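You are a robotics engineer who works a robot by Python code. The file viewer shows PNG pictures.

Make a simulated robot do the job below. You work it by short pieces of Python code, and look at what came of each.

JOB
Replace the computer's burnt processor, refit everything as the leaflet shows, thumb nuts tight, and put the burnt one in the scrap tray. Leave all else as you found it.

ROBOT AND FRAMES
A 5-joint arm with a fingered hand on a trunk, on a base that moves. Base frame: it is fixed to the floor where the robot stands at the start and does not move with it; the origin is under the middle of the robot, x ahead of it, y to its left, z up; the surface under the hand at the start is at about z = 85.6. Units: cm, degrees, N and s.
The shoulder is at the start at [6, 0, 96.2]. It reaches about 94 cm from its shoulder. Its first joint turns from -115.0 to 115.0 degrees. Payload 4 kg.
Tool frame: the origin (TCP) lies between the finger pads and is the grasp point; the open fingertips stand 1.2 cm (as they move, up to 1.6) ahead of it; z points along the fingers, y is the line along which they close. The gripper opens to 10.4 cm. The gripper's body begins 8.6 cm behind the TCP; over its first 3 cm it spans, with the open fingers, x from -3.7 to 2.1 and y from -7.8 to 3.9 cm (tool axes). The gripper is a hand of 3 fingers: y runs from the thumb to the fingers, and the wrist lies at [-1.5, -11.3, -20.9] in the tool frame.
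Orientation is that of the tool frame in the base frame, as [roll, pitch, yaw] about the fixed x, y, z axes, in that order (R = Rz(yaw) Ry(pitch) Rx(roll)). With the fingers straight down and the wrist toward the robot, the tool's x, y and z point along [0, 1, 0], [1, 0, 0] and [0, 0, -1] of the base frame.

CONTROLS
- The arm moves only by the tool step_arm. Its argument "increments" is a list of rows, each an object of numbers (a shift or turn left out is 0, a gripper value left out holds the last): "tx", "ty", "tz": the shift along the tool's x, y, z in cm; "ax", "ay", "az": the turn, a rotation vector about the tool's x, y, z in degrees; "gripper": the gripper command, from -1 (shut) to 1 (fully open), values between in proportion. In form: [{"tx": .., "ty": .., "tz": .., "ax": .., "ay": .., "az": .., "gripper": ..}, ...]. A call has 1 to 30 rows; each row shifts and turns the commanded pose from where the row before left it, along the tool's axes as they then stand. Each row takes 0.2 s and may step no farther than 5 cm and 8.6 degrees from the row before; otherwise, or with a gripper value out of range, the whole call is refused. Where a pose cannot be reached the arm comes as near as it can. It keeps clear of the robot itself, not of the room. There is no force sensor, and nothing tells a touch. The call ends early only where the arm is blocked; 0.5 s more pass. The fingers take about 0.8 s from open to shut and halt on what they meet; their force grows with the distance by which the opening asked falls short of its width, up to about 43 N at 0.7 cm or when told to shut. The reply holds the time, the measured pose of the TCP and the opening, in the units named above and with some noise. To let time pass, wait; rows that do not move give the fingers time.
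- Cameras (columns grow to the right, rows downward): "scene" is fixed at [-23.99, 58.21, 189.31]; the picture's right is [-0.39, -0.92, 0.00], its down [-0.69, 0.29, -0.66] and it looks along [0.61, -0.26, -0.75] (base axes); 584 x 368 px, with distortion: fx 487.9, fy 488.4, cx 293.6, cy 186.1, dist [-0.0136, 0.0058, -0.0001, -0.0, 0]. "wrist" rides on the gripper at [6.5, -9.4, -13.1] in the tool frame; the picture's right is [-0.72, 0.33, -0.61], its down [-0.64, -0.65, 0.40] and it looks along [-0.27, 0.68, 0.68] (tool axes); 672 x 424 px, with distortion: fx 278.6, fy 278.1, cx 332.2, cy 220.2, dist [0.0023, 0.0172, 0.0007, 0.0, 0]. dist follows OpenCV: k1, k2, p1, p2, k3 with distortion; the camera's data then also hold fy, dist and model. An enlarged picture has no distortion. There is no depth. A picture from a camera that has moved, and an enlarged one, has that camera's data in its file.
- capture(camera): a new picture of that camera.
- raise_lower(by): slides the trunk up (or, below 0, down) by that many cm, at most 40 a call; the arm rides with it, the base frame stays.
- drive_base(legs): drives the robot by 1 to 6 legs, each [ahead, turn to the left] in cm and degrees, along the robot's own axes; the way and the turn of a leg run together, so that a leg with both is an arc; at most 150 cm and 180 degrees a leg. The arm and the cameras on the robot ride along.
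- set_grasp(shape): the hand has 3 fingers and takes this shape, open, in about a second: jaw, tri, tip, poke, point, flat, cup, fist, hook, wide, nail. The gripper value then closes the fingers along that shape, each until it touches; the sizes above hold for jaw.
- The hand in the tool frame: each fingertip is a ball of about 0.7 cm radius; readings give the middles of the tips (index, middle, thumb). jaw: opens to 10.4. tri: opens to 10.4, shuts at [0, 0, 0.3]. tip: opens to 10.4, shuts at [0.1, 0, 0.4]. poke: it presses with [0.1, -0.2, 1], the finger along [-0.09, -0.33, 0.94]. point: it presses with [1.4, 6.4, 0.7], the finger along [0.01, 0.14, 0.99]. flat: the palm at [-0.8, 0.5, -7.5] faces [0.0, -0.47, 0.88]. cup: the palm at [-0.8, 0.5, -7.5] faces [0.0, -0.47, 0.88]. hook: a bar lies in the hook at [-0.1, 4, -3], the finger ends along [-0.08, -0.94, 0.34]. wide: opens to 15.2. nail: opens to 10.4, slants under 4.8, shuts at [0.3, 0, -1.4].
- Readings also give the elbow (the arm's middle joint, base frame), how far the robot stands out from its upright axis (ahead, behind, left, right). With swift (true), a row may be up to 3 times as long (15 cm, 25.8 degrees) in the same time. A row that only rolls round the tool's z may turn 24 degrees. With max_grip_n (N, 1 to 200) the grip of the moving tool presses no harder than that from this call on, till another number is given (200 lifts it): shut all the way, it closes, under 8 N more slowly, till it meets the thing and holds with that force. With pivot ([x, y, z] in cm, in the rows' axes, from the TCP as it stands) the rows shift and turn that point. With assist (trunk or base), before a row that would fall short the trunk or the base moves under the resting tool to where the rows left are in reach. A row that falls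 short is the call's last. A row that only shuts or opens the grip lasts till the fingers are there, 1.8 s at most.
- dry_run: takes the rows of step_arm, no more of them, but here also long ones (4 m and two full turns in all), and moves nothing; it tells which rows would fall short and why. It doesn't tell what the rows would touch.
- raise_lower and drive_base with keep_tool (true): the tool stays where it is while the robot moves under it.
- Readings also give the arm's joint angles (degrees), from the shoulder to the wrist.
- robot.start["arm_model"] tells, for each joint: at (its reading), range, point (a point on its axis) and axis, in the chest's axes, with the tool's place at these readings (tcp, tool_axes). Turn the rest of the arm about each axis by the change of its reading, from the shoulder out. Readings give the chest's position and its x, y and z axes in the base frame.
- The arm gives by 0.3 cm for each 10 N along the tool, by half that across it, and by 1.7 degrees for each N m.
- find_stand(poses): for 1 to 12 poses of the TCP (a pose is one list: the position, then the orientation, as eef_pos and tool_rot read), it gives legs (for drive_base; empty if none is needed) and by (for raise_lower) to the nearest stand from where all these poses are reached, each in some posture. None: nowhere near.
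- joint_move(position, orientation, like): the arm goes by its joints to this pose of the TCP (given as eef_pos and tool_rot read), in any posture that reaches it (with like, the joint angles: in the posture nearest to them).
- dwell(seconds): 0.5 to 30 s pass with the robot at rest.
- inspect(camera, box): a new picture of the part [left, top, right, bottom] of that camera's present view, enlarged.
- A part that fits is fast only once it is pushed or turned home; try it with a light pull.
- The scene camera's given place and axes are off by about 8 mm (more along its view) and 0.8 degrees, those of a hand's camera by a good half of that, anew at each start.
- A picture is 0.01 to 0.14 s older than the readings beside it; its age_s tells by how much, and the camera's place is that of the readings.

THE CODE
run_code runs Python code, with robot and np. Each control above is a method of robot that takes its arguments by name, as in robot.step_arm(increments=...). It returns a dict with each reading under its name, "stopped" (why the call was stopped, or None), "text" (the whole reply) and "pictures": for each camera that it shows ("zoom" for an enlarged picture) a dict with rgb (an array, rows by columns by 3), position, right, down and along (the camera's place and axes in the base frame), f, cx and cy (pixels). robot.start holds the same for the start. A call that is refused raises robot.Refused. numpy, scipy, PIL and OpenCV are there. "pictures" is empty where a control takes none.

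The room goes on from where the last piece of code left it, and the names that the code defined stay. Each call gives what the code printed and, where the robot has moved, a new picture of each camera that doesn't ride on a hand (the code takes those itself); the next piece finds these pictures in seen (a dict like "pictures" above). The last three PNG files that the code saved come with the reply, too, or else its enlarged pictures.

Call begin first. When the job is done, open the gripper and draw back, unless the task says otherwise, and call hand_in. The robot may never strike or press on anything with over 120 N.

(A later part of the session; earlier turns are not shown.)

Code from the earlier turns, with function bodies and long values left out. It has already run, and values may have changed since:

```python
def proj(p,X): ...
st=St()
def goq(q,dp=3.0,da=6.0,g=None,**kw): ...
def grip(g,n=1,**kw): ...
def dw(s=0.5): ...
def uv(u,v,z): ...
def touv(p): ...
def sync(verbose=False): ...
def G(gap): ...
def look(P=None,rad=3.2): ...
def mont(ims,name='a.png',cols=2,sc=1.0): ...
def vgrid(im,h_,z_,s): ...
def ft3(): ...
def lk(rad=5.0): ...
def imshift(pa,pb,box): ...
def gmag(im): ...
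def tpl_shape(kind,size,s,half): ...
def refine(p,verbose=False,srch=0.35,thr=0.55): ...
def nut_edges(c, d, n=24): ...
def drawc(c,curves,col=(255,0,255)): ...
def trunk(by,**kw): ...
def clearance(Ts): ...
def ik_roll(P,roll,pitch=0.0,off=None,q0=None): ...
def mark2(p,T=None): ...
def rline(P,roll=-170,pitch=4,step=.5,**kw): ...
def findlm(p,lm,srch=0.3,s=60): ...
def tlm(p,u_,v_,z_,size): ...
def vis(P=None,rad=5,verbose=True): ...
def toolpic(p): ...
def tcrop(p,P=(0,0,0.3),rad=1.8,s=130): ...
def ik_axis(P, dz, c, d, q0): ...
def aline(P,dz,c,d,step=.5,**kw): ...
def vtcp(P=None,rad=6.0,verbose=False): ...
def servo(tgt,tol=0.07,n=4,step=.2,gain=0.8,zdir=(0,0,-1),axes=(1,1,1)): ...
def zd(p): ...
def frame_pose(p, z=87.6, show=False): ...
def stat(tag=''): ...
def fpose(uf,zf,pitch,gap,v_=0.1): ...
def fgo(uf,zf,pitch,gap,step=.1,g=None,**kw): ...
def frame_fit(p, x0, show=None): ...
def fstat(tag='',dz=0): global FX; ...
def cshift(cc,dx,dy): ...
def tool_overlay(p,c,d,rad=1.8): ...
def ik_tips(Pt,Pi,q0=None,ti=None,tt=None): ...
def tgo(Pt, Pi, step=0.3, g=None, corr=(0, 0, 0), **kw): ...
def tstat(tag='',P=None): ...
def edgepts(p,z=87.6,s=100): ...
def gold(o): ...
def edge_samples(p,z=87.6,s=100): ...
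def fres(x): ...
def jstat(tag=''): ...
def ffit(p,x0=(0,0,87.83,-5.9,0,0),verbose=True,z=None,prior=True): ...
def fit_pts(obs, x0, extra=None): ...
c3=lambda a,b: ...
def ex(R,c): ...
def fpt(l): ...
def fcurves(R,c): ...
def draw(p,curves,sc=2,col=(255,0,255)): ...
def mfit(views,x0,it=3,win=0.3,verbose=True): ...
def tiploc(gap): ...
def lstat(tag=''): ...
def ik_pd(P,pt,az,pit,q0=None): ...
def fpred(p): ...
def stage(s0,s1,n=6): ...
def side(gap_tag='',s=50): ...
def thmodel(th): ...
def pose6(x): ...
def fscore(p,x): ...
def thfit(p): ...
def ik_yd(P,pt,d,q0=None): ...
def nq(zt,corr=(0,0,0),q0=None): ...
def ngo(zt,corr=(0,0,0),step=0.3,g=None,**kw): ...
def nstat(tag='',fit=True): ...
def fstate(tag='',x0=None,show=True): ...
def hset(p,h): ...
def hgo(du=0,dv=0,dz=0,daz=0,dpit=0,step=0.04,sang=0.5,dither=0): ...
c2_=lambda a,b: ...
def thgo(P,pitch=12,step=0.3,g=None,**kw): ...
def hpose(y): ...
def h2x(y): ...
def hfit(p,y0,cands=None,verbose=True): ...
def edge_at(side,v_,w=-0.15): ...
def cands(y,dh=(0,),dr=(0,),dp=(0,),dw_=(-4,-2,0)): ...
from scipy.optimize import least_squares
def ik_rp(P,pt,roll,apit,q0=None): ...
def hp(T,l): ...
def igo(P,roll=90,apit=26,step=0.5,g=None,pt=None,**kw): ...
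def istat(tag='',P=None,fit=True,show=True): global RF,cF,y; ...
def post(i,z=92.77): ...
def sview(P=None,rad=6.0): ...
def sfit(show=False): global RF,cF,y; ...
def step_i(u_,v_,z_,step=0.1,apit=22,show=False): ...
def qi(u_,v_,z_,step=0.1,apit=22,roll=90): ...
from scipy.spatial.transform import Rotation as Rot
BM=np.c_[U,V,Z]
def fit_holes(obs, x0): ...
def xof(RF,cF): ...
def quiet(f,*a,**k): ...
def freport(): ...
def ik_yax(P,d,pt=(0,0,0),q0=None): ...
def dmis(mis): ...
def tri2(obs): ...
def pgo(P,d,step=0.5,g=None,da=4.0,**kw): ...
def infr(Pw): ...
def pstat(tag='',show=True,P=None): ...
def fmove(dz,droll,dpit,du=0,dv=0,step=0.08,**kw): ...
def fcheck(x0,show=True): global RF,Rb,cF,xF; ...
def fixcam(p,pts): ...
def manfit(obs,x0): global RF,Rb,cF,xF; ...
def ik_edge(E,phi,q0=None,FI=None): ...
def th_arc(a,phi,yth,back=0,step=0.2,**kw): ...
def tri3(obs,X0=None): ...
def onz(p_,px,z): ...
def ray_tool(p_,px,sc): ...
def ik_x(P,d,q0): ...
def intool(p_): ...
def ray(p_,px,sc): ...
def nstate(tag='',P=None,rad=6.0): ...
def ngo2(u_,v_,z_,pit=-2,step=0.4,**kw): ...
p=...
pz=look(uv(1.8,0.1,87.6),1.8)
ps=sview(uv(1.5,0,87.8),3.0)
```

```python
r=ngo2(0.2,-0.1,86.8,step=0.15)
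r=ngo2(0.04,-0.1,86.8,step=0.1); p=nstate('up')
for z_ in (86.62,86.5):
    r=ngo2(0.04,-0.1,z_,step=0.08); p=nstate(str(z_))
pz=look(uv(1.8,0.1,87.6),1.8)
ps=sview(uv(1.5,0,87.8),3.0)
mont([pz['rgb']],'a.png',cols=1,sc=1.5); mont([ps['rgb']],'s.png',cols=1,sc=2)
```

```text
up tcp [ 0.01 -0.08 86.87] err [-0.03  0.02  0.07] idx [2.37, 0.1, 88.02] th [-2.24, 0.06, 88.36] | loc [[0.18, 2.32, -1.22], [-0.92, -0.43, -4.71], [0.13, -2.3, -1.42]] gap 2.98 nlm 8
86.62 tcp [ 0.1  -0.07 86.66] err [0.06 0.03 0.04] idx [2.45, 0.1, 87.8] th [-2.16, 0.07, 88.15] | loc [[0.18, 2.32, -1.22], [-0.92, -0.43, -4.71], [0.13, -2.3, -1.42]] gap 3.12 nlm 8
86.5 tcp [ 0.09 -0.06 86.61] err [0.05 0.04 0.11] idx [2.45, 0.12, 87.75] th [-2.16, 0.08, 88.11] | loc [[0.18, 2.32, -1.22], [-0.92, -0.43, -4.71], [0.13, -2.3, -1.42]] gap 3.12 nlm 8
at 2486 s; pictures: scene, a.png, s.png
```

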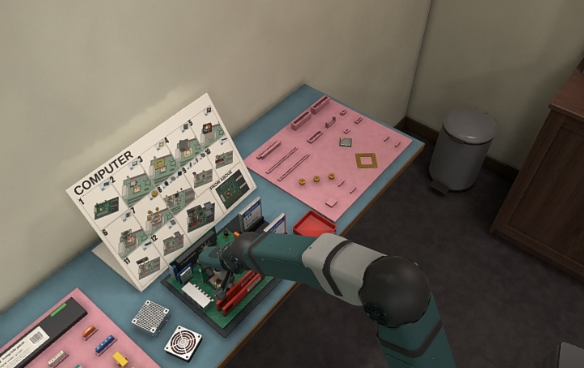

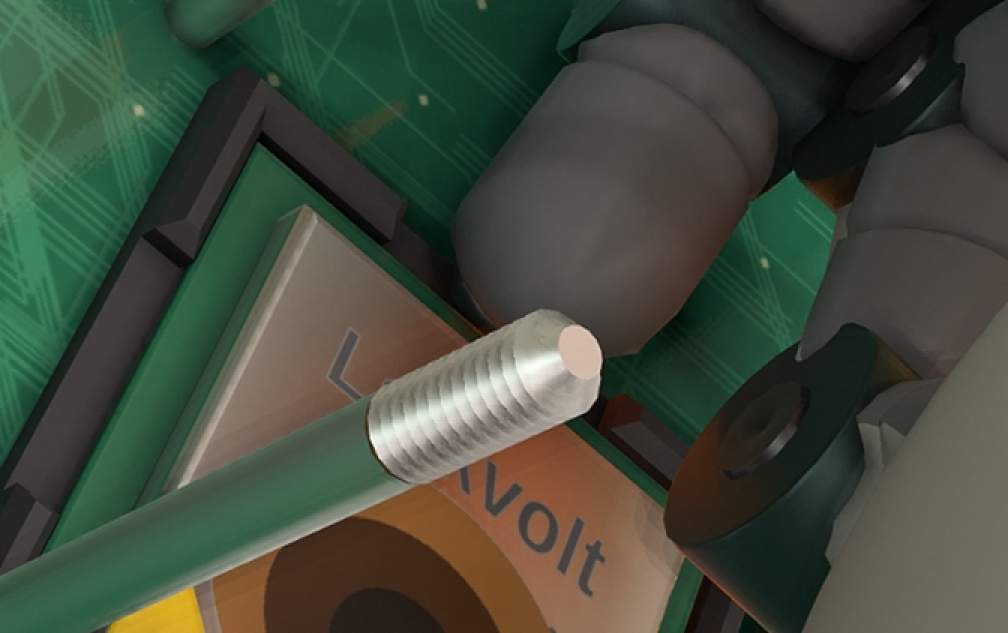

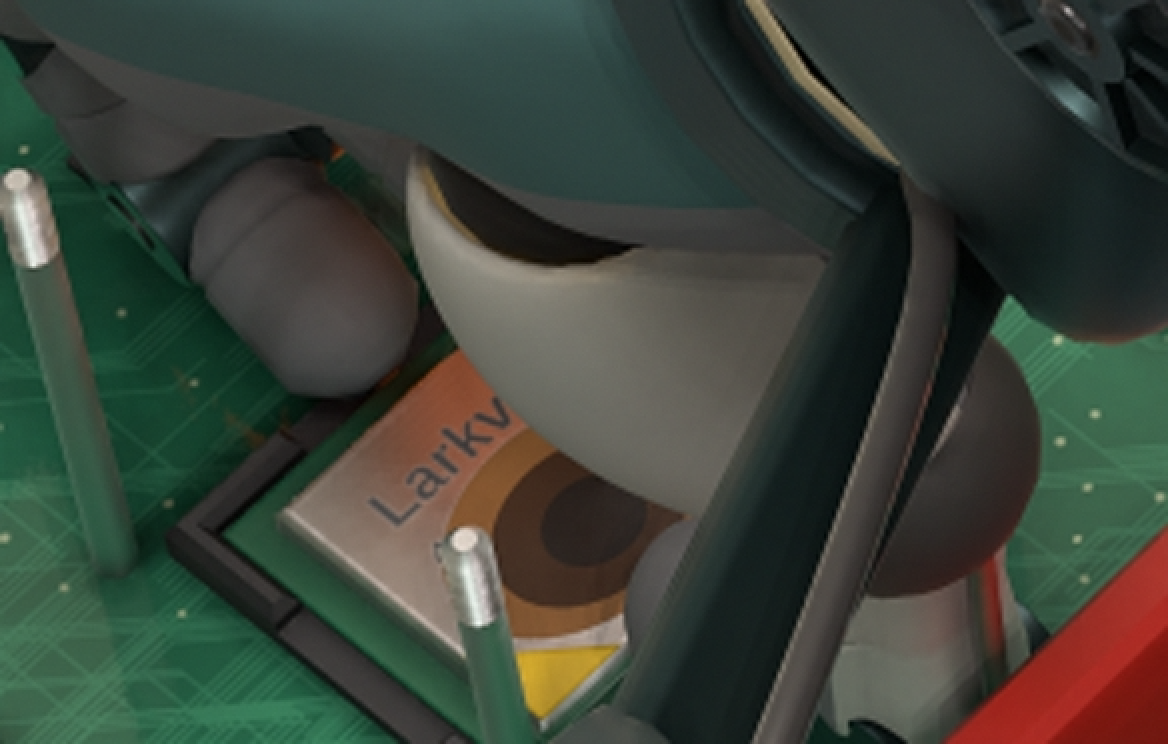

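```python
r=grip(-1,1,max_grip_n=5); dw(0.8); p=nstate('shut')
pz=look(uv(0.5,0.1,87.6),2.6)
ps=sview(uv(1.0,0,87.8),3.0)
mont([pz['rgb']],'a.png',cols=1,sc=1.5); mont([ps['rgb']],'s.png',cols=1,sc=2)
```

```text
t 2487.0 uvz [ 0.04  0.04 86.59] err [0.   0.14 0.09] [-0.09 -0.1   0.17] gap 2.94 q [ 15.4  19.8 108.5  16.6  -0.1]
shut tcp [ 0.05  0.01 86.61] err [0.01 0.11 0.11] idx [2.3, 0.17, 87.8] th [-2.07, 0.22, 88.17] | loc [[0.16, 2.21, -1.26], [-0.91, -0.27, -5.58], [0.2, -2.17, -1.5]] gap 2.94 nlm 7
at 2488 s; pictures: scene, a.png, s.png
```

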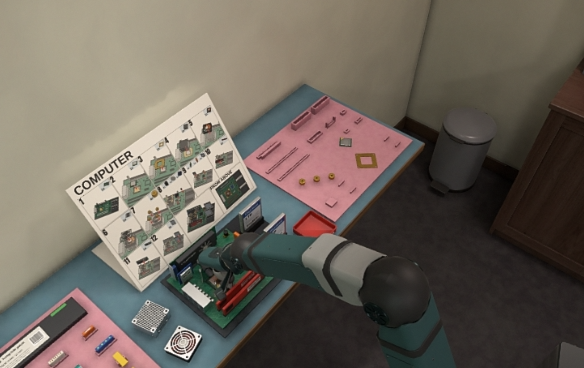

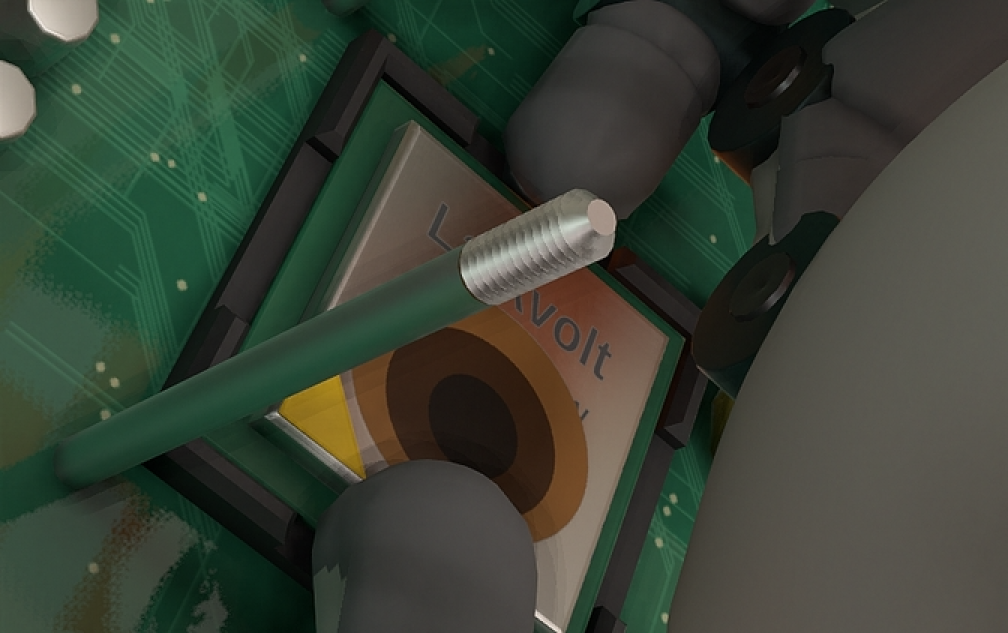

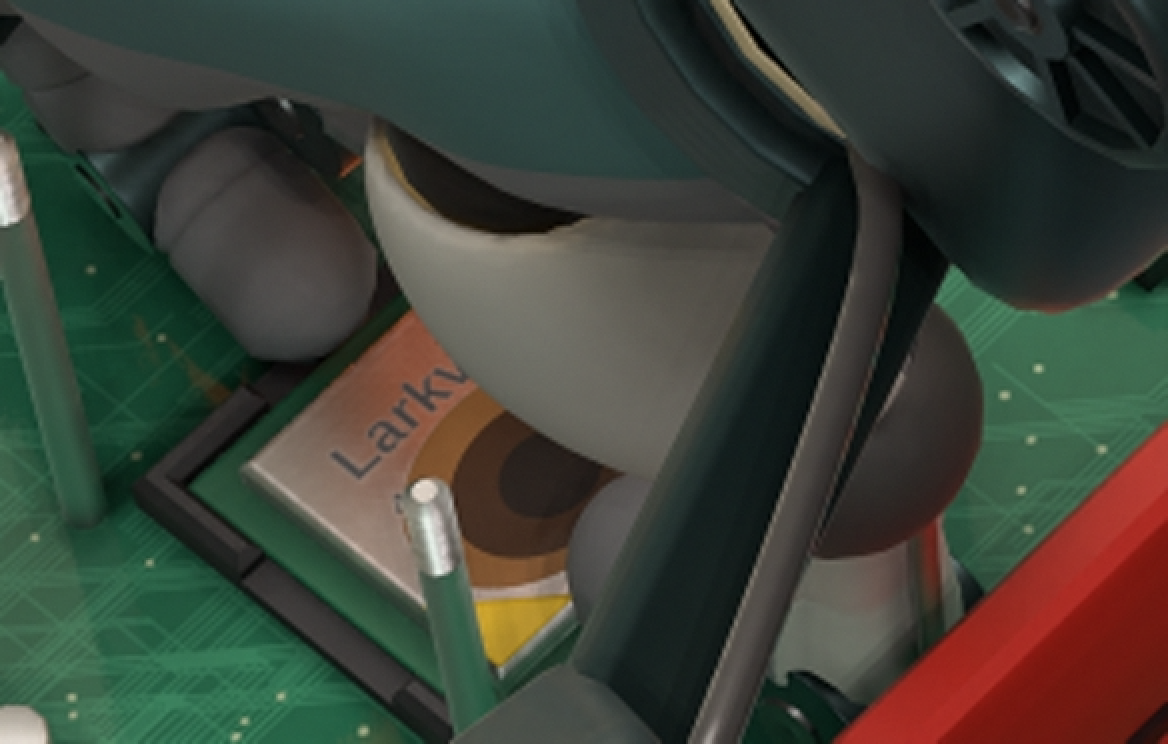

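```python
r=ngo2(0.08,-0.1,87.4,step=0.3); p=nstate('lift')
pz=look(uv(0.3,0.1,88.0),2.8)
ps=sview(uv(0.5,0,88),3.5)
mont([pz['rgb']],'a.png',cols=1,sc=1.5); mont([ps['rgb']],'s.png',cols=1,sc=2)
```

```text
lift tcp [ 0.04 -0.02 87.48] err [-0.04  0.08  0.08] idx [2.22, 0.19, 88.79] th [-1.95, 0.22, 89.12] | loc [[0.21, 2.14, -1.37], [-0.92, -0.21, -5.73], [0.23, -2.04, -1.57]] gap 2.84 nlm 7
at 2491 s; pictures: scene, a.png, s.png
```

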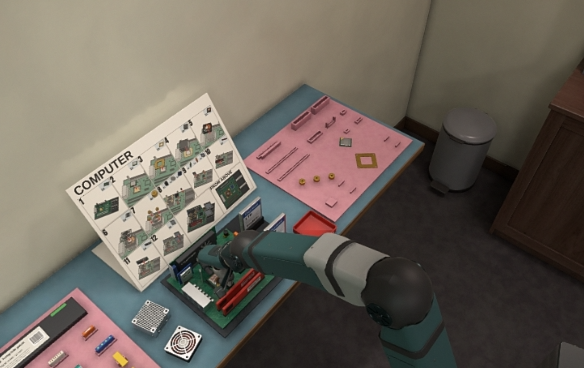

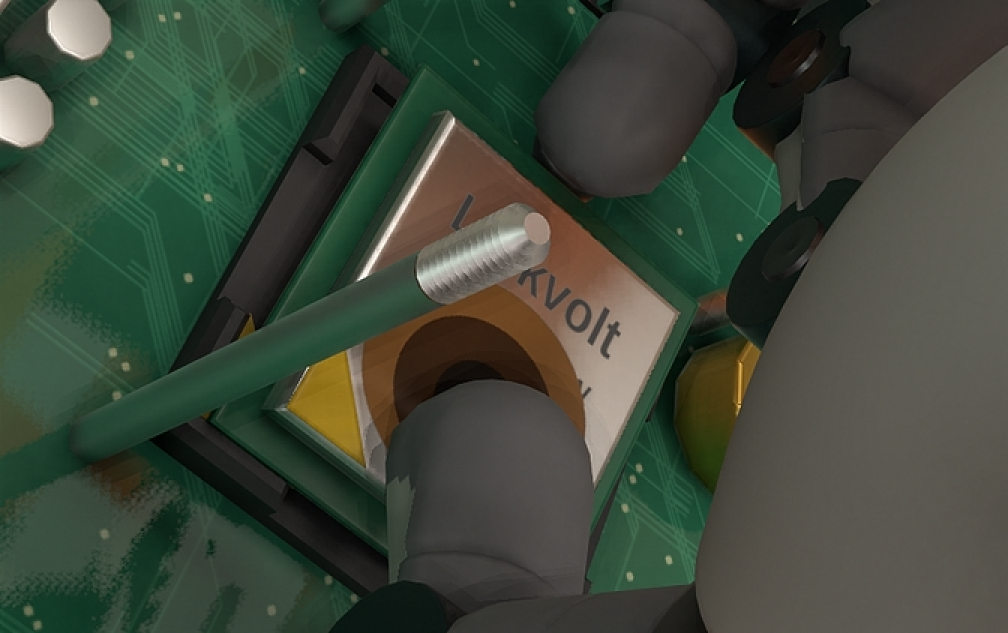

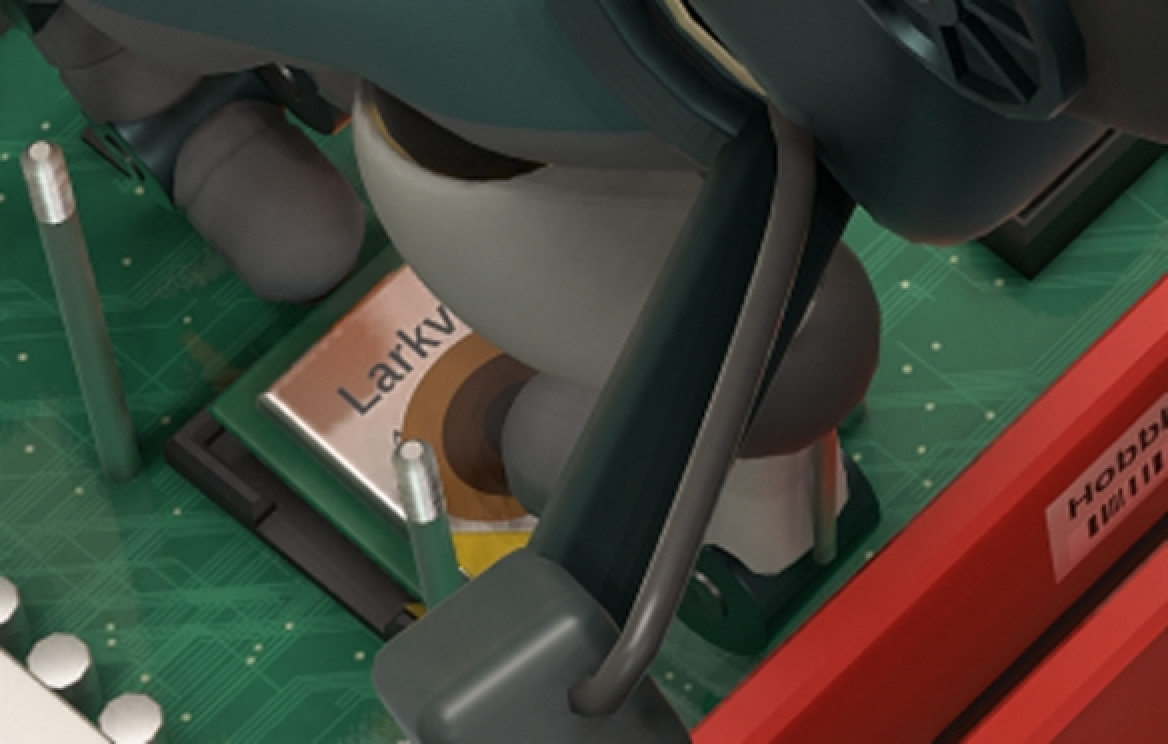

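```python
def fit_body(obs,x0):
    def pose(x): return BM@Rot.from_rotvec(np.radians(x[3:])).as_matrix(), uv(*x[:3])
    def res(x):
        R,c=pose(x)
        return np.concatenate([np.ravel(proj(p_,R@np.array(l,float)+c))[:2]-np.array(px)/sc for p_,l,px,sc in obs])
    s=least_squares(res,x0); print(s.x.round(2),'res',np.abs(s.fun).max().round(2)); return s.x,pose(s.x)
def withTv(pz,p):
    q_=dict(pz); 
    for k in ('position','right','down','along'): q_[k]=p[k]
    return q_
pzz=withTv(pz,p)
xc,(Rc,cc)=fit_body([(pzz,(1.5,1.5,0.3),(447,113),1.5),(pzz,(1.5,-1.5,0.3),(680,315),1.5),(pzz,(-1.5,1.5,0.3),(279,410),1.5),(pzz,(1.875,1.875,0),(420,67),1.5),(pzz,(1.875,-1.875,0),(698,303),1.5),(pzz,(-1.875,1.875,0),(214,420),1.5),(ps,(1.5,1.5,0.3),(262,402),2),(ps,(1.875,1.875,0),(212,408),2)],[0,0,87.9,0,-10,0])
print([touv(Rc@np.array(l)+cc).round(2).tolist() for l in [(1.875,0,0),(-1.875,0,0),(-1.5,0,0.3)]])
dw(1.0); p=nstate('wait')
pz=look(uv(0.3,0.1,88.0),2.8)
mont([pz['rgb']],'a.png',cols=1,sc=1.5)
```

```text
[ -0.16   0.04  87.88   2.35 -10.71   1.66] res 3.57
[[1.68, 0.08, 88.23], [-2.0, -0.01, 87.53], [-1.69, -0.01, 87.9]]
wait tcp [ 0.04 -0.01 87.48] err [-0.04  0.09  0.08] idx [2.12, 0.11, 88.86] th [-1.84, 0.28, 89.21] | loc [[0.13, 2.04, -1.44], [-0.92, -0.21, -5.73], [0.29, -1.93, -1.67]] gap 2.73 nlm 7
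at 2495 s; pictures: scene, a.png
```

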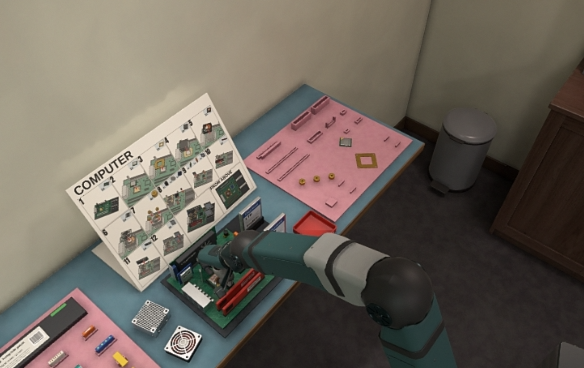

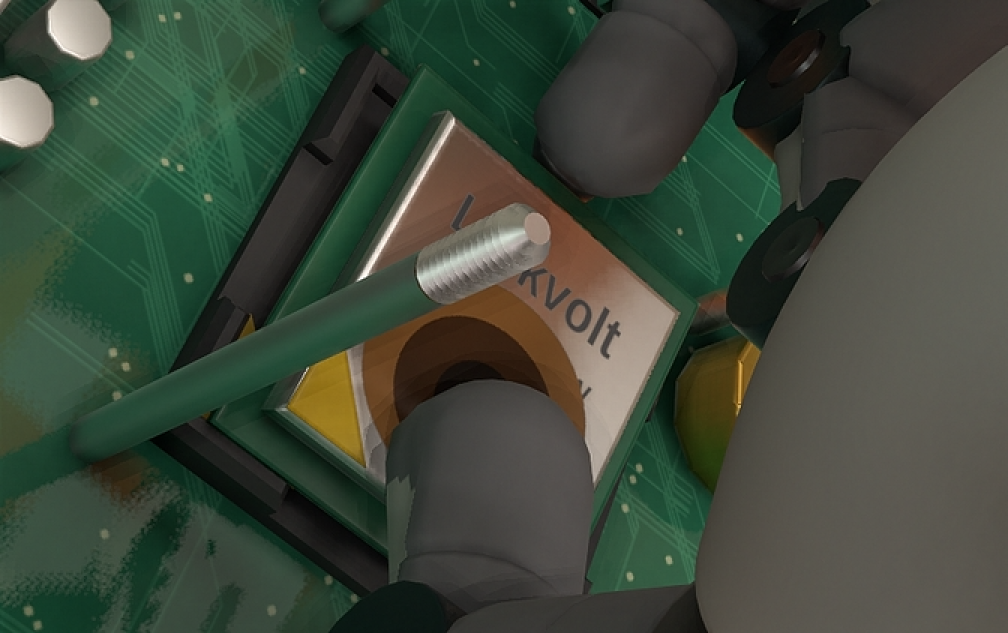

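```python
def npose(Pt,pit,yth=-2.3,step=0.1,**kw):
    "thumb ball centre to Pt (uvz) with the hand pitched by pit"
    q=ik_rp(uv(*Pt),np.array([0.18,yth,-1.5]),0,37+pit)
    return quiet(goq,q,dp=step,da=0.8,**kw)
r=ngo2(0.08,-0.1,87.05,step=0.2)
r=ngo2(0.08,-0.1,86.95,step=0.1,g=G(3.05)); dw(0.6); p=nstate('open')
r=ngo2(0.02,-0.1,86.52,step=0.1); p=nstate('down')
pz=look(uv(0.3,0.1,88.0),2.8); im1=pz['rgb']
r=quiet(grip,-1,1,max_grip_n=5); dw(0.6); p=nstate('shut')
print(touv(st.Tc[:3,:3]@np.array([0.18,-2.15,-1.5])+st.Tc[:3,3]))
pz=look(uv(0.3,0.1,88.0),2.8)
mont([im1,pz['rgb']],'a.png',cols=2,sc=1.0)
```

```text
open tcp [ 0.04 -0.08 86.94] err [-0.04  0.02 -0.01] idx [2.4, 0.15, 88.17] th [-2.15, 0.15, 88.48] | loc [[0.23, 2.32, -1.3], [-0.92, -0.31, -4.7], [0.22, -2.24, -1.47]] gap 3.03 nlm 8
down tcp [ 0.01 -0.03 86.67] err [-0.01  0.07  0.15] idx [2.37, 0.2, 87.89] th [-2.18, 0.2, 88.21] | loc [[0.23, 2.32, -1.3], [-0.92, -0.31, -4.7], [0.22, -2.24, -1.47]] gap 3.11 nlm 8
shut tcp [-0.03  0.01 86.62] err [-0.05  0.11  0.1 ] idx [2.27, 0.13, 87.98] th [-2.18, 0.24, 88.15] | loc [[0.13, 2.26, -1.43], [-0.87, -0.28, -5.58], [0.23, -2.2, -1.47]] gap 3.01 nlm 7
[-2.08  0.09 88.09]
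at 2502 s; pictures: scene, a.png
```

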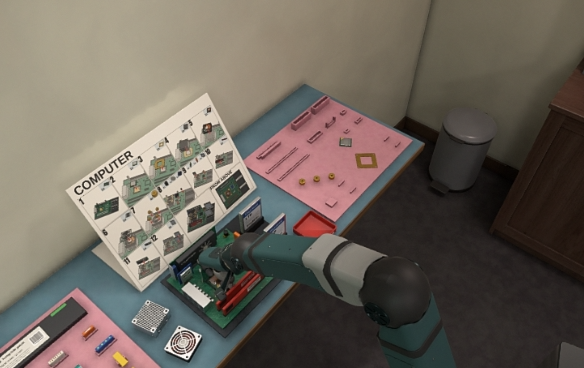

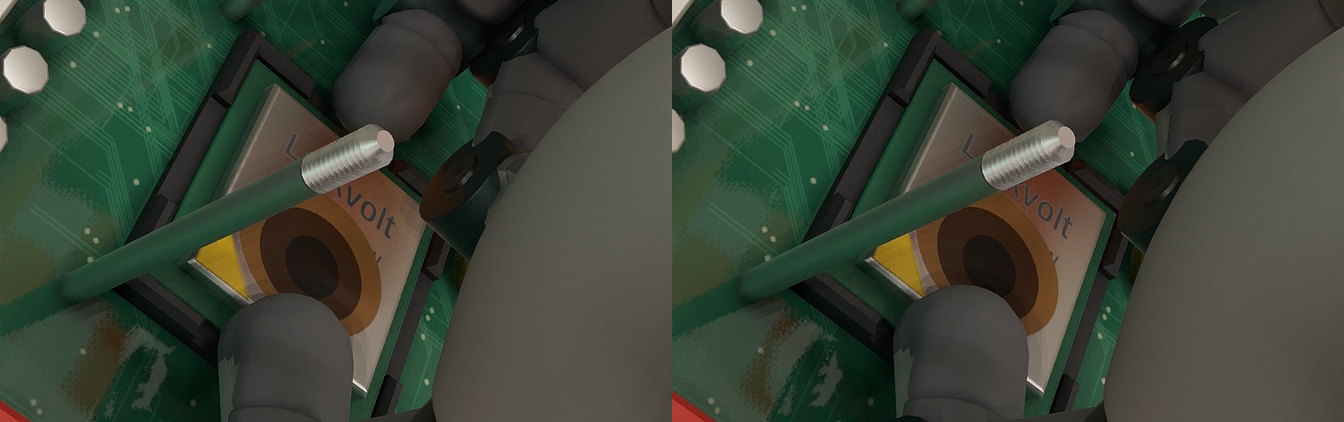

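```python
r=npose((-2.1,0.1,88.1),3.5,yth=-2.15); p=nstate('pitched')
pz=look(uv(0.3,0.1,88.0),2.8); im1=pz['rgb']
r=npose((-1.65,0.1,88.1),3.5,yth=-2.15,step=0.08); p=nstate('pushed')
pz=look(uv(0.3,0.1,88.0),2.8)
ps=sview(uv(0.5,0,88),3.5)
mont([im1,pz['rgb']],'a.png',cols=2,sc=1.0); mont([pz['rgb']],'b.png',cols=1,sc=1.5); mont([ps['rgb']],'s.png',cols=1,sc=2)
```

```text
pitched tcp [ 0.12 -0.13 86.8 ] err [-0.02 -0.03  0.06] idx [1.82, 0.22, 88.38] th [-2.1, 0.01, 88.05] | loc [[0.35, 1.77, -1.5], [-0.94, -0.14, -5.65], [0.12, -2.16, -1.35]] gap 2.46 nlm 7
pushed tcp [ 0.19 -0.39 86.86] err [-0.39 -0.29  0.13] idx [1.88, -0.04, 88.46] th [-2.13, 0.27, 88.15] | loc [[0.35, 1.77, -1.5], [-0.94, -0.14, -5.65], [0.64, -2.26, -1.41]] gap 2.39 nlm 8
at 2509 s; pictures: scene, a.png, b.png, s.png
```

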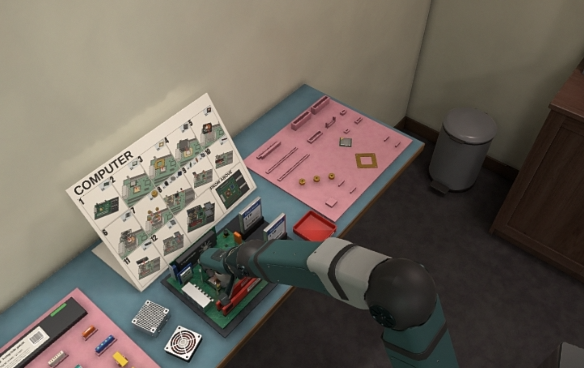

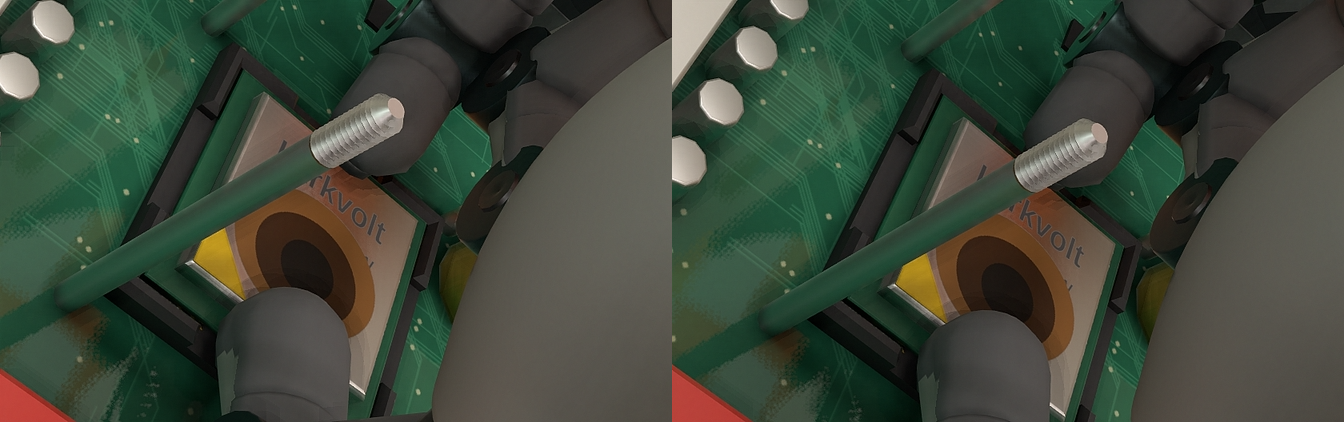

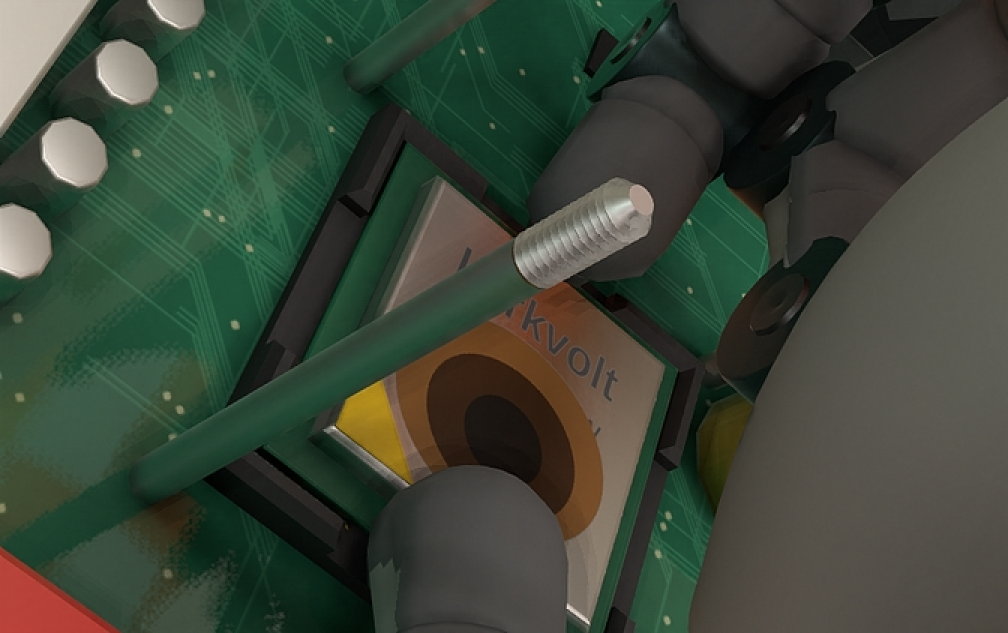

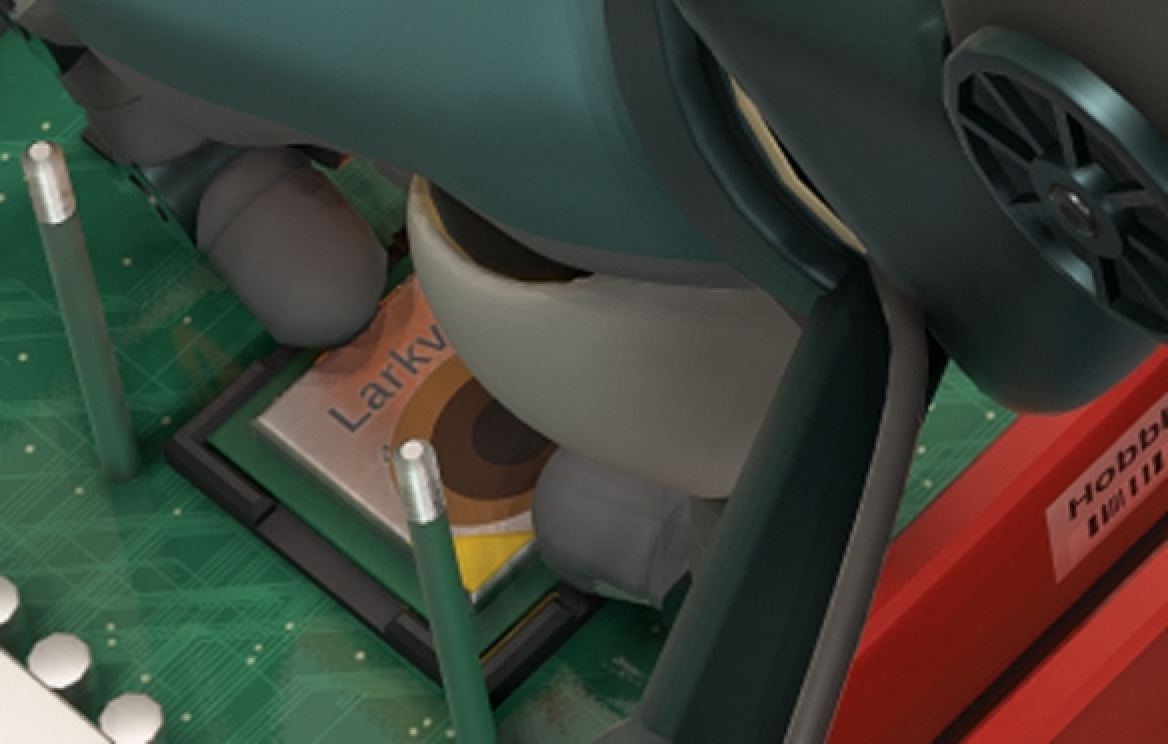

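```python
r=npose((-2.05,0.1,88.6),2,yth=-2.15,step=0.15)
r=quiet(grip,G(2.85),1,max_grip_n=12); dw(0.8); p=nstate('open')
def ipose(Pi,pit,yi=2.15,step=0.1,**kw):
    q=ik_rp(uv(*Pi),np.array([0.2,yi,-1.38]),0,37+pit)
    return quiet(goq,q,dp=step,da=1.0,**kw)
sync()
r=ipose((2.52,0.1,88.5),-6,step=0.2); p=nstate('over')
r=ipose((2.52,0.1,88.0),-6,step=0.12); p=nstate('low')
pz=look(uv(0.8,0.1,87.8),2.6)
ps=sview(uv(0.5,0,88),3.5)
mont([pz['rgb']],'b.png',cols=1,sc=1.5); mont([ps['rgb']],'s.png',cols=1,sc=2)
```

```text
open tcp [ 0.14  0.01 87.13] err [-0.01  0.11 -0.05] idx [2.34, 0.18, 88.62] th [-2.11, 0.25, 88.5] | loc [[0.18, 2.25, -1.42], [-0.87, -0.43, -4.69], [0.23, -2.2, -1.45]] gap 2.93 nlm 7
over tcp [ 0.21 -0.13 87.32] err [-0.03 -0.04 -0.03] idx [2.59, 0.03, 88.5] th [-1.83, 0.12, 88.99] | loc [[0.18, 2.25, -1.42], [-0.87, -0.43, -4.69], [0.23, -2.2, -1.45]] gap 2.92 nlm 7
low tcp [ 0.25 -0.07 86.87] err [0.01 0.01 0.02] idx [2.63, 0.09, 88.06] th [-1.79, 0.17, 88.53] | loc [[0.18, 2.25, -1.42], [-0.87, -0.43, -4.69], [0.23, -2.2, -1.45]] gap 2.92 nlm 7
at 2518 s; pictures: scene, b.png, s.png
```

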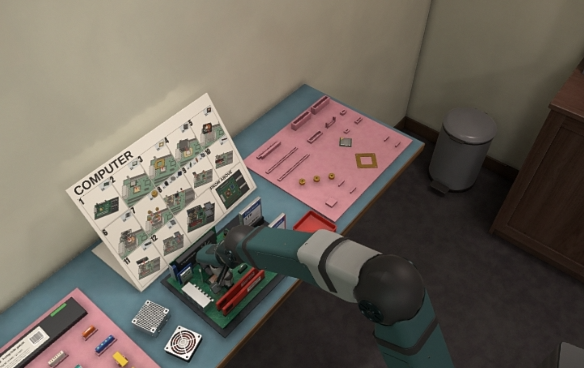

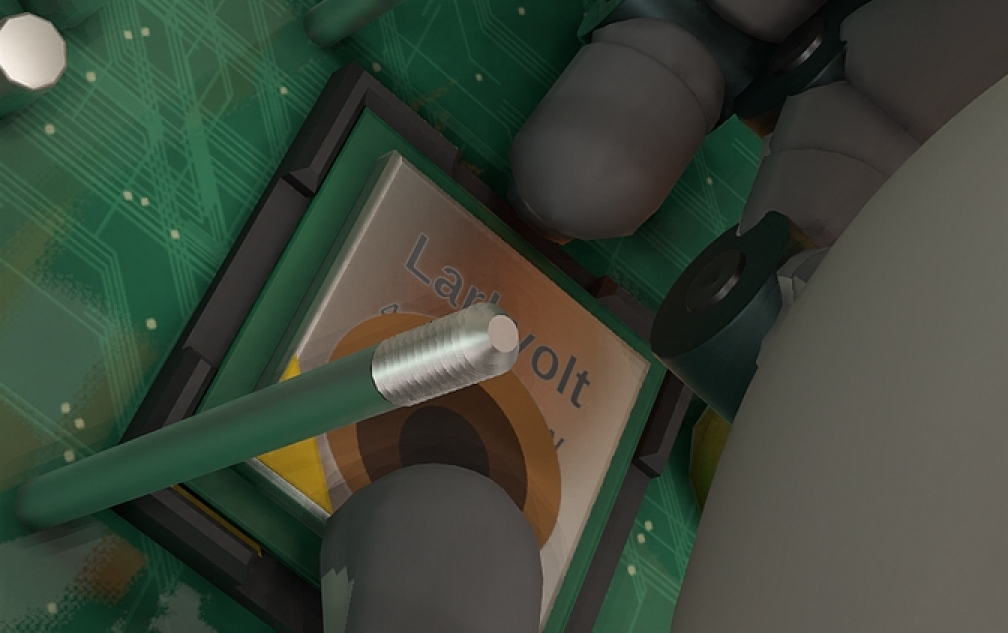

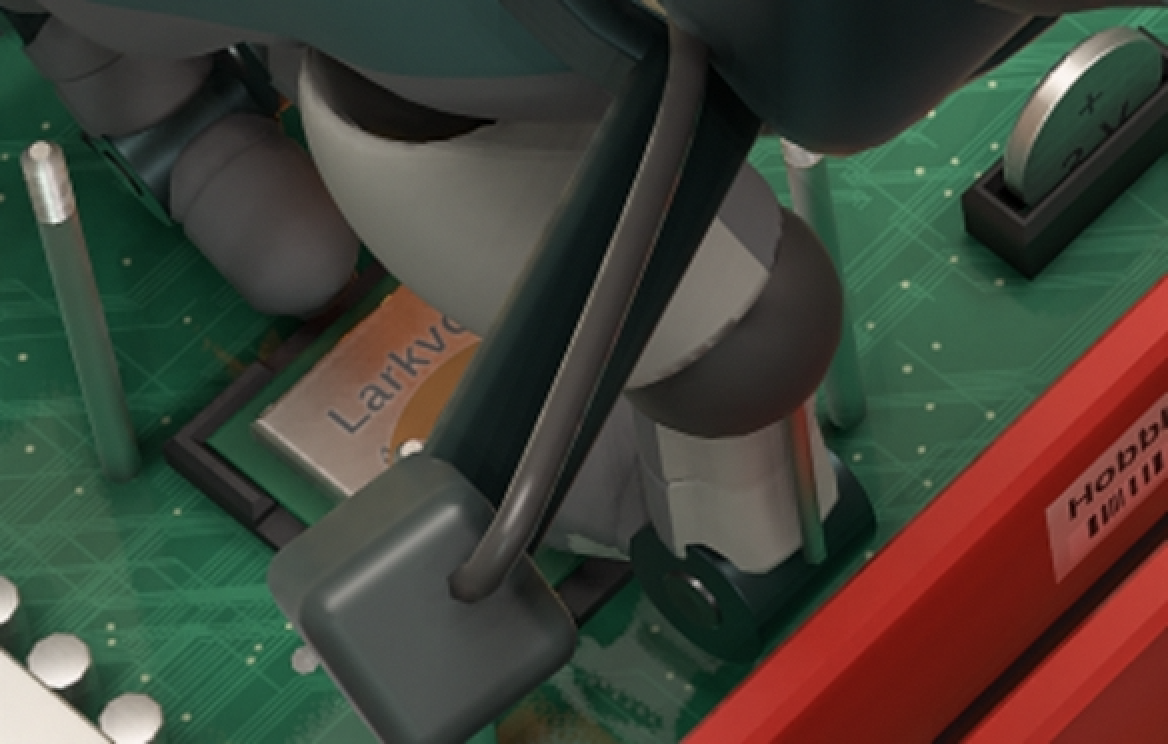

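```python
ims=[]
r=ipose((2.47,0.1,87.84),-6,step=0.08); p=nstate('floor'); ims.append(look(uv(0.8,0.1,87.8),2.6)['rgb'])
r=ipose((2.08,0.1,87.84),-6,step=0.08); p=nstate('under'); ims.append(look(uv(0.8,0.1,87.8),2.6)['rgb'])
r=ipose((2.10,0.1,88.4),-6,step=0.12); p=nstate('lift'); pz=look(uv(0.8,0.1,87.8),2.6); ims.append(pz['rgb'])
ps=sview(uv(0.5,0,88),3.5)
mont(ims,'b.png',cols=2,sc=1.0); mont([ps['rgb']],'s.png',cols=1,sc=2)
```

```text
floor tcp [ 0.15 -0.01 86.67] err [-0.04  0.07 -0.02] idx [2.53, 0.15, 87.86] th [-1.89, 0.23, 88.34] | loc [[0.18, 2.25, -1.42], [-0.87, -0.43, -4.69], [0.23, -2.2, -1.45]] gap 2.93 nlm 7
under tcp [-0.03 -0.05 86.78] err [0.17 0.03 0.09] idx [2.34, 0.12, 87.8] th [-2.08, 0.19, 88.45] | loc [[0.19, 2.26, -1.25], [-0.87, -0.43, -4.69], [0.23, -2.2, -1.45]] gap 2.9 nlm 7
lift tcp [ 0.   -0.06 87.25] err [ 0.18  0.03 -0.  ] idx [2.3, 0.16, 88.45] th [-2.04, 0.19, 88.91] | loc [[0.23, 2.17, -1.42], [-0.87, -0.43, -4.69], [0.23, -2.2, -1.45]] gap 2.99 nlm 7
at 2521 s; pictures: scene, b.png, s.png
```

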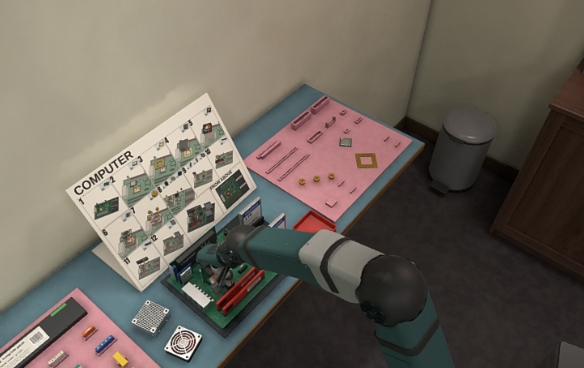

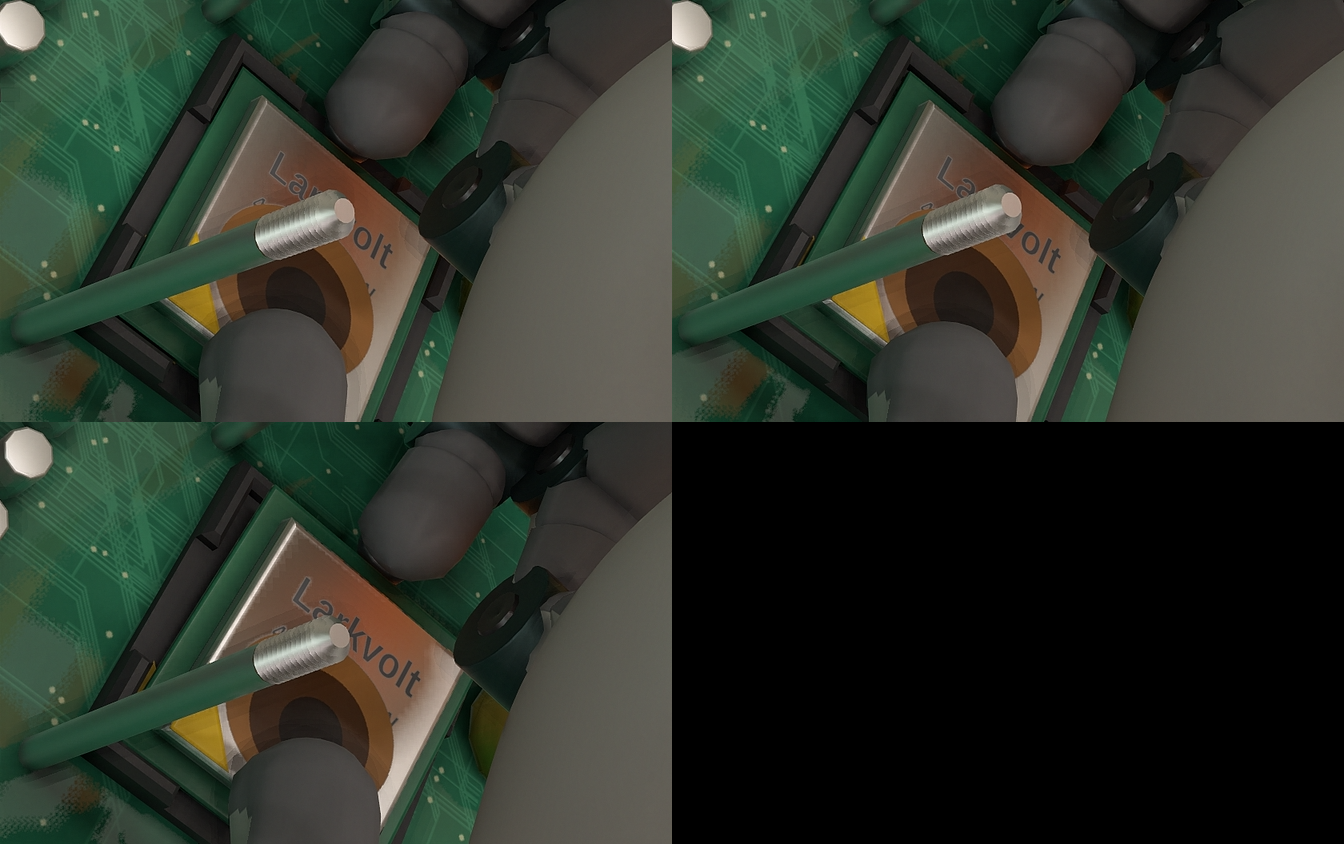

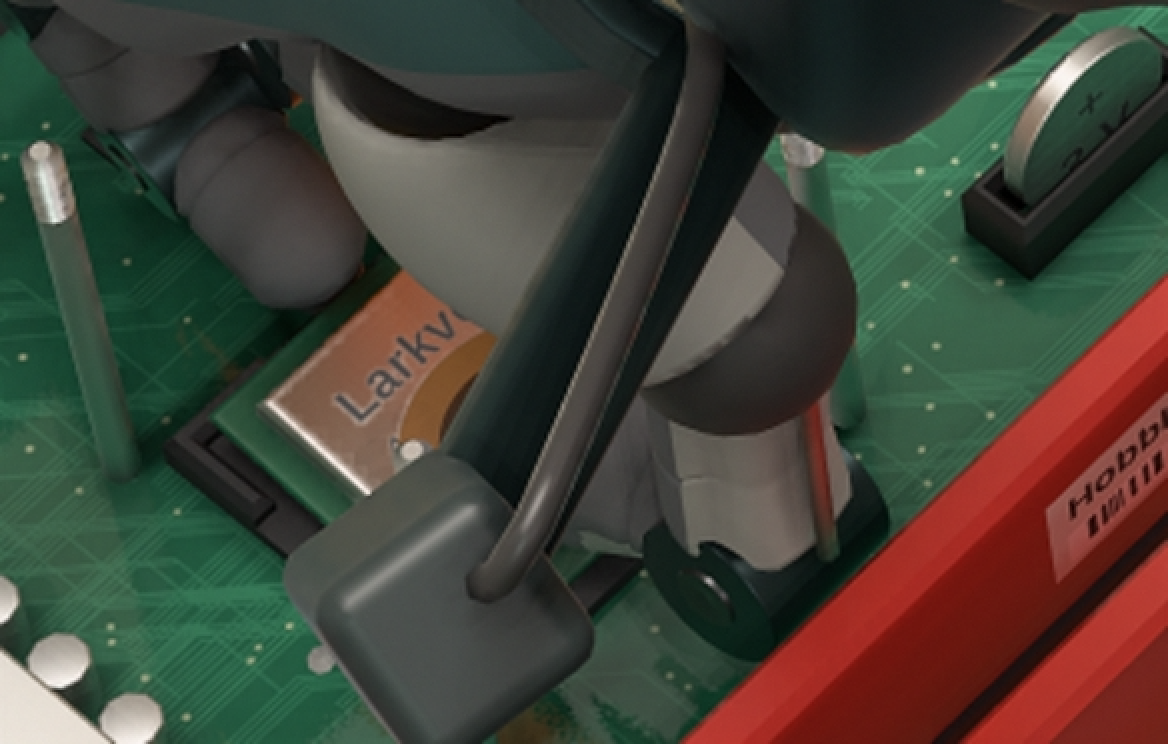

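```python
ims=[]
r=ipose((2.18,0.1,88.22),-4,step=0.1)
r=ipose((2.18,0.1,88.22),-0.5,step=0.1); p=nstate('p-0.5'); ims.append(look(uv(0.3,0.1,87.8),2.8)['rgb'])
r=ipose((2.18,0.1,88.22),2.0,step=0.1); p=nstate('p2'); ims.append(look(uv(0.3,0.1,87.8),2.8)['rgb'])
ps=sview(uv(0,0,88),3.5)
mont(ims,'b.png',cols=2,sc=1.0); mont([ps['rgb']],'s.png',cols=1,sc=2)
```

```text
p-0.5 tcp [ 0.14 -0.02 86.93] err [0.13 0.07 0.08] idx [2.4, 0.1, 88.29] th [-2.05, 0.23, 88.39] | loc [[0.14, 2.25, -1.37], [-0.87, -0.43, -4.69], [0.23, -2.2, -1.45]] gap 2.87 nlm 7
p2 tcp [ 0.18 -0.04 86.89] err [0.1  0.04 0.13] idx [2.23, 0.14, 88.3] th [-2.09, 0.19, 88.39] | loc [[0.2, 2.1, -1.33], [-0.87, -0.43, -4.69], [0.22, -2.21, -1.58]] gap 2.78 nlm 8
at 2525 s; pictures: scene, b.png, s.png
```

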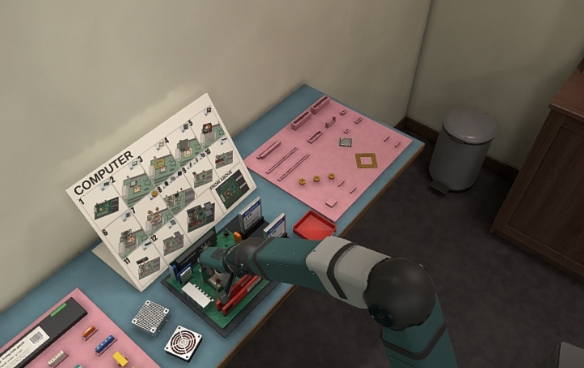

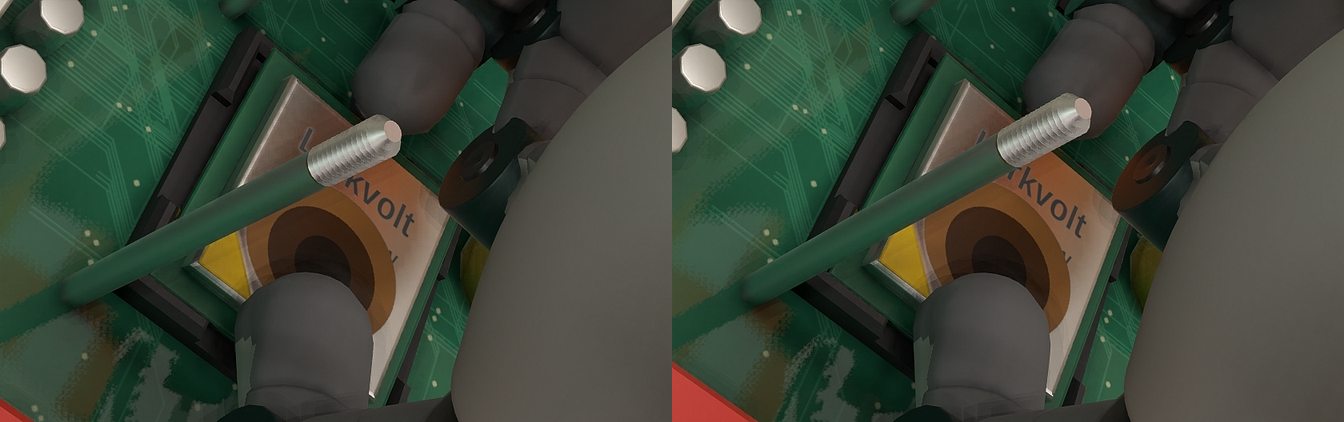

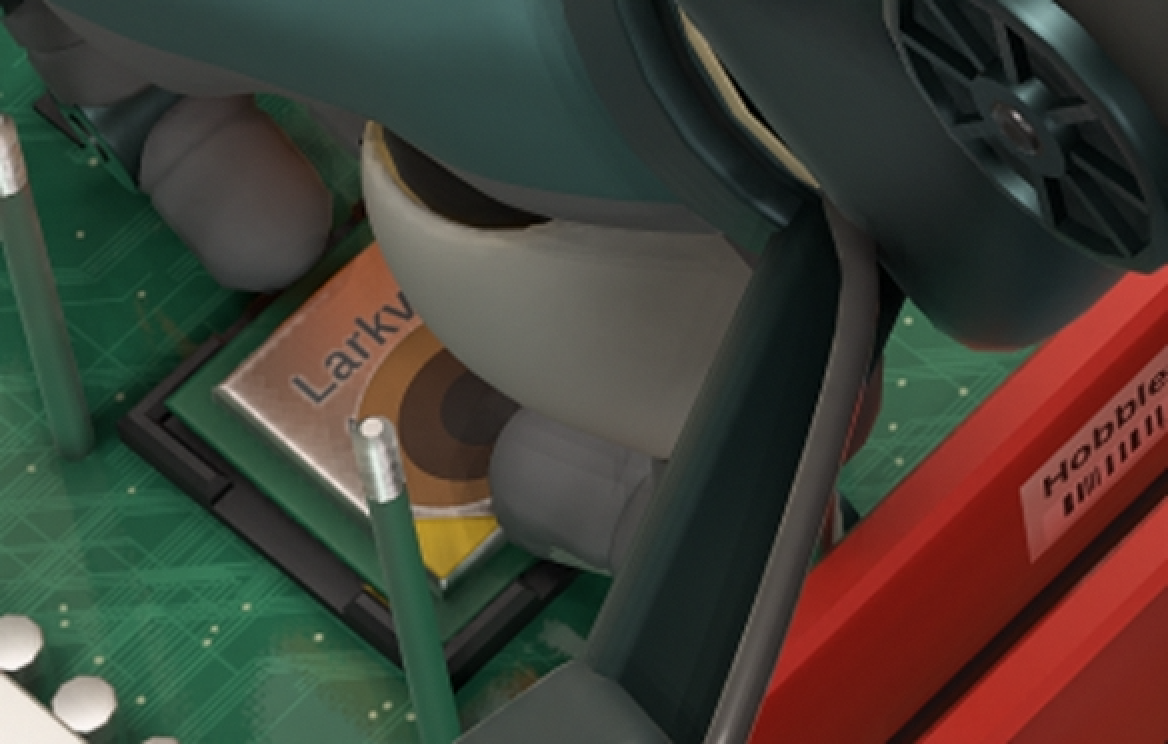

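```python
ims=[]
r=ipose((2.38,0.1,88.22),2.5,step=0.05); p=nstate('f1'); ims.append(look(uv(0.3,0.1,87.8),2.8)['rgb'])
r=ipose((2.68,0.1,88.22),2.5,step=0.05); p=nstate('f2'); pz=look(uv(0.3,0.1,87.8),2.8); ims.append(pz['rgb'])
ps=sview(uv(0,0,88),3.5)
mont(ims,'b.png',cols=2,sc=1.0); mont([ps['rgb']],'s.png',cols=1,sc=2)
```

```text
f1 tcp [ 0.31 -0.11 86.95] err [ 0.02 -0.03  0.2 ] idx [2.35, 0.03, 88.39] th [-2.05, 0.09, 88.32] | loc [[0.16, 2.1, -1.35], [-0.87, -0.43, -4.69], [0.19, -2.3, -1.48]] gap 2.91 nlm 7
f2 tcp [ 0.44 -0.09 86.99] err [-0.16 -0.01  0.25] idx [2.48, 0.06, 88.42] th [-1.92, 0.11, 88.38] | loc [[0.16, 2.1, -1.35], [-0.87, -0.43, -4.69], [0.19, -2.3, -1.48]] gap 2.91 nlm 7
at 2528 s; pictures: scene, b.png, s.png
```

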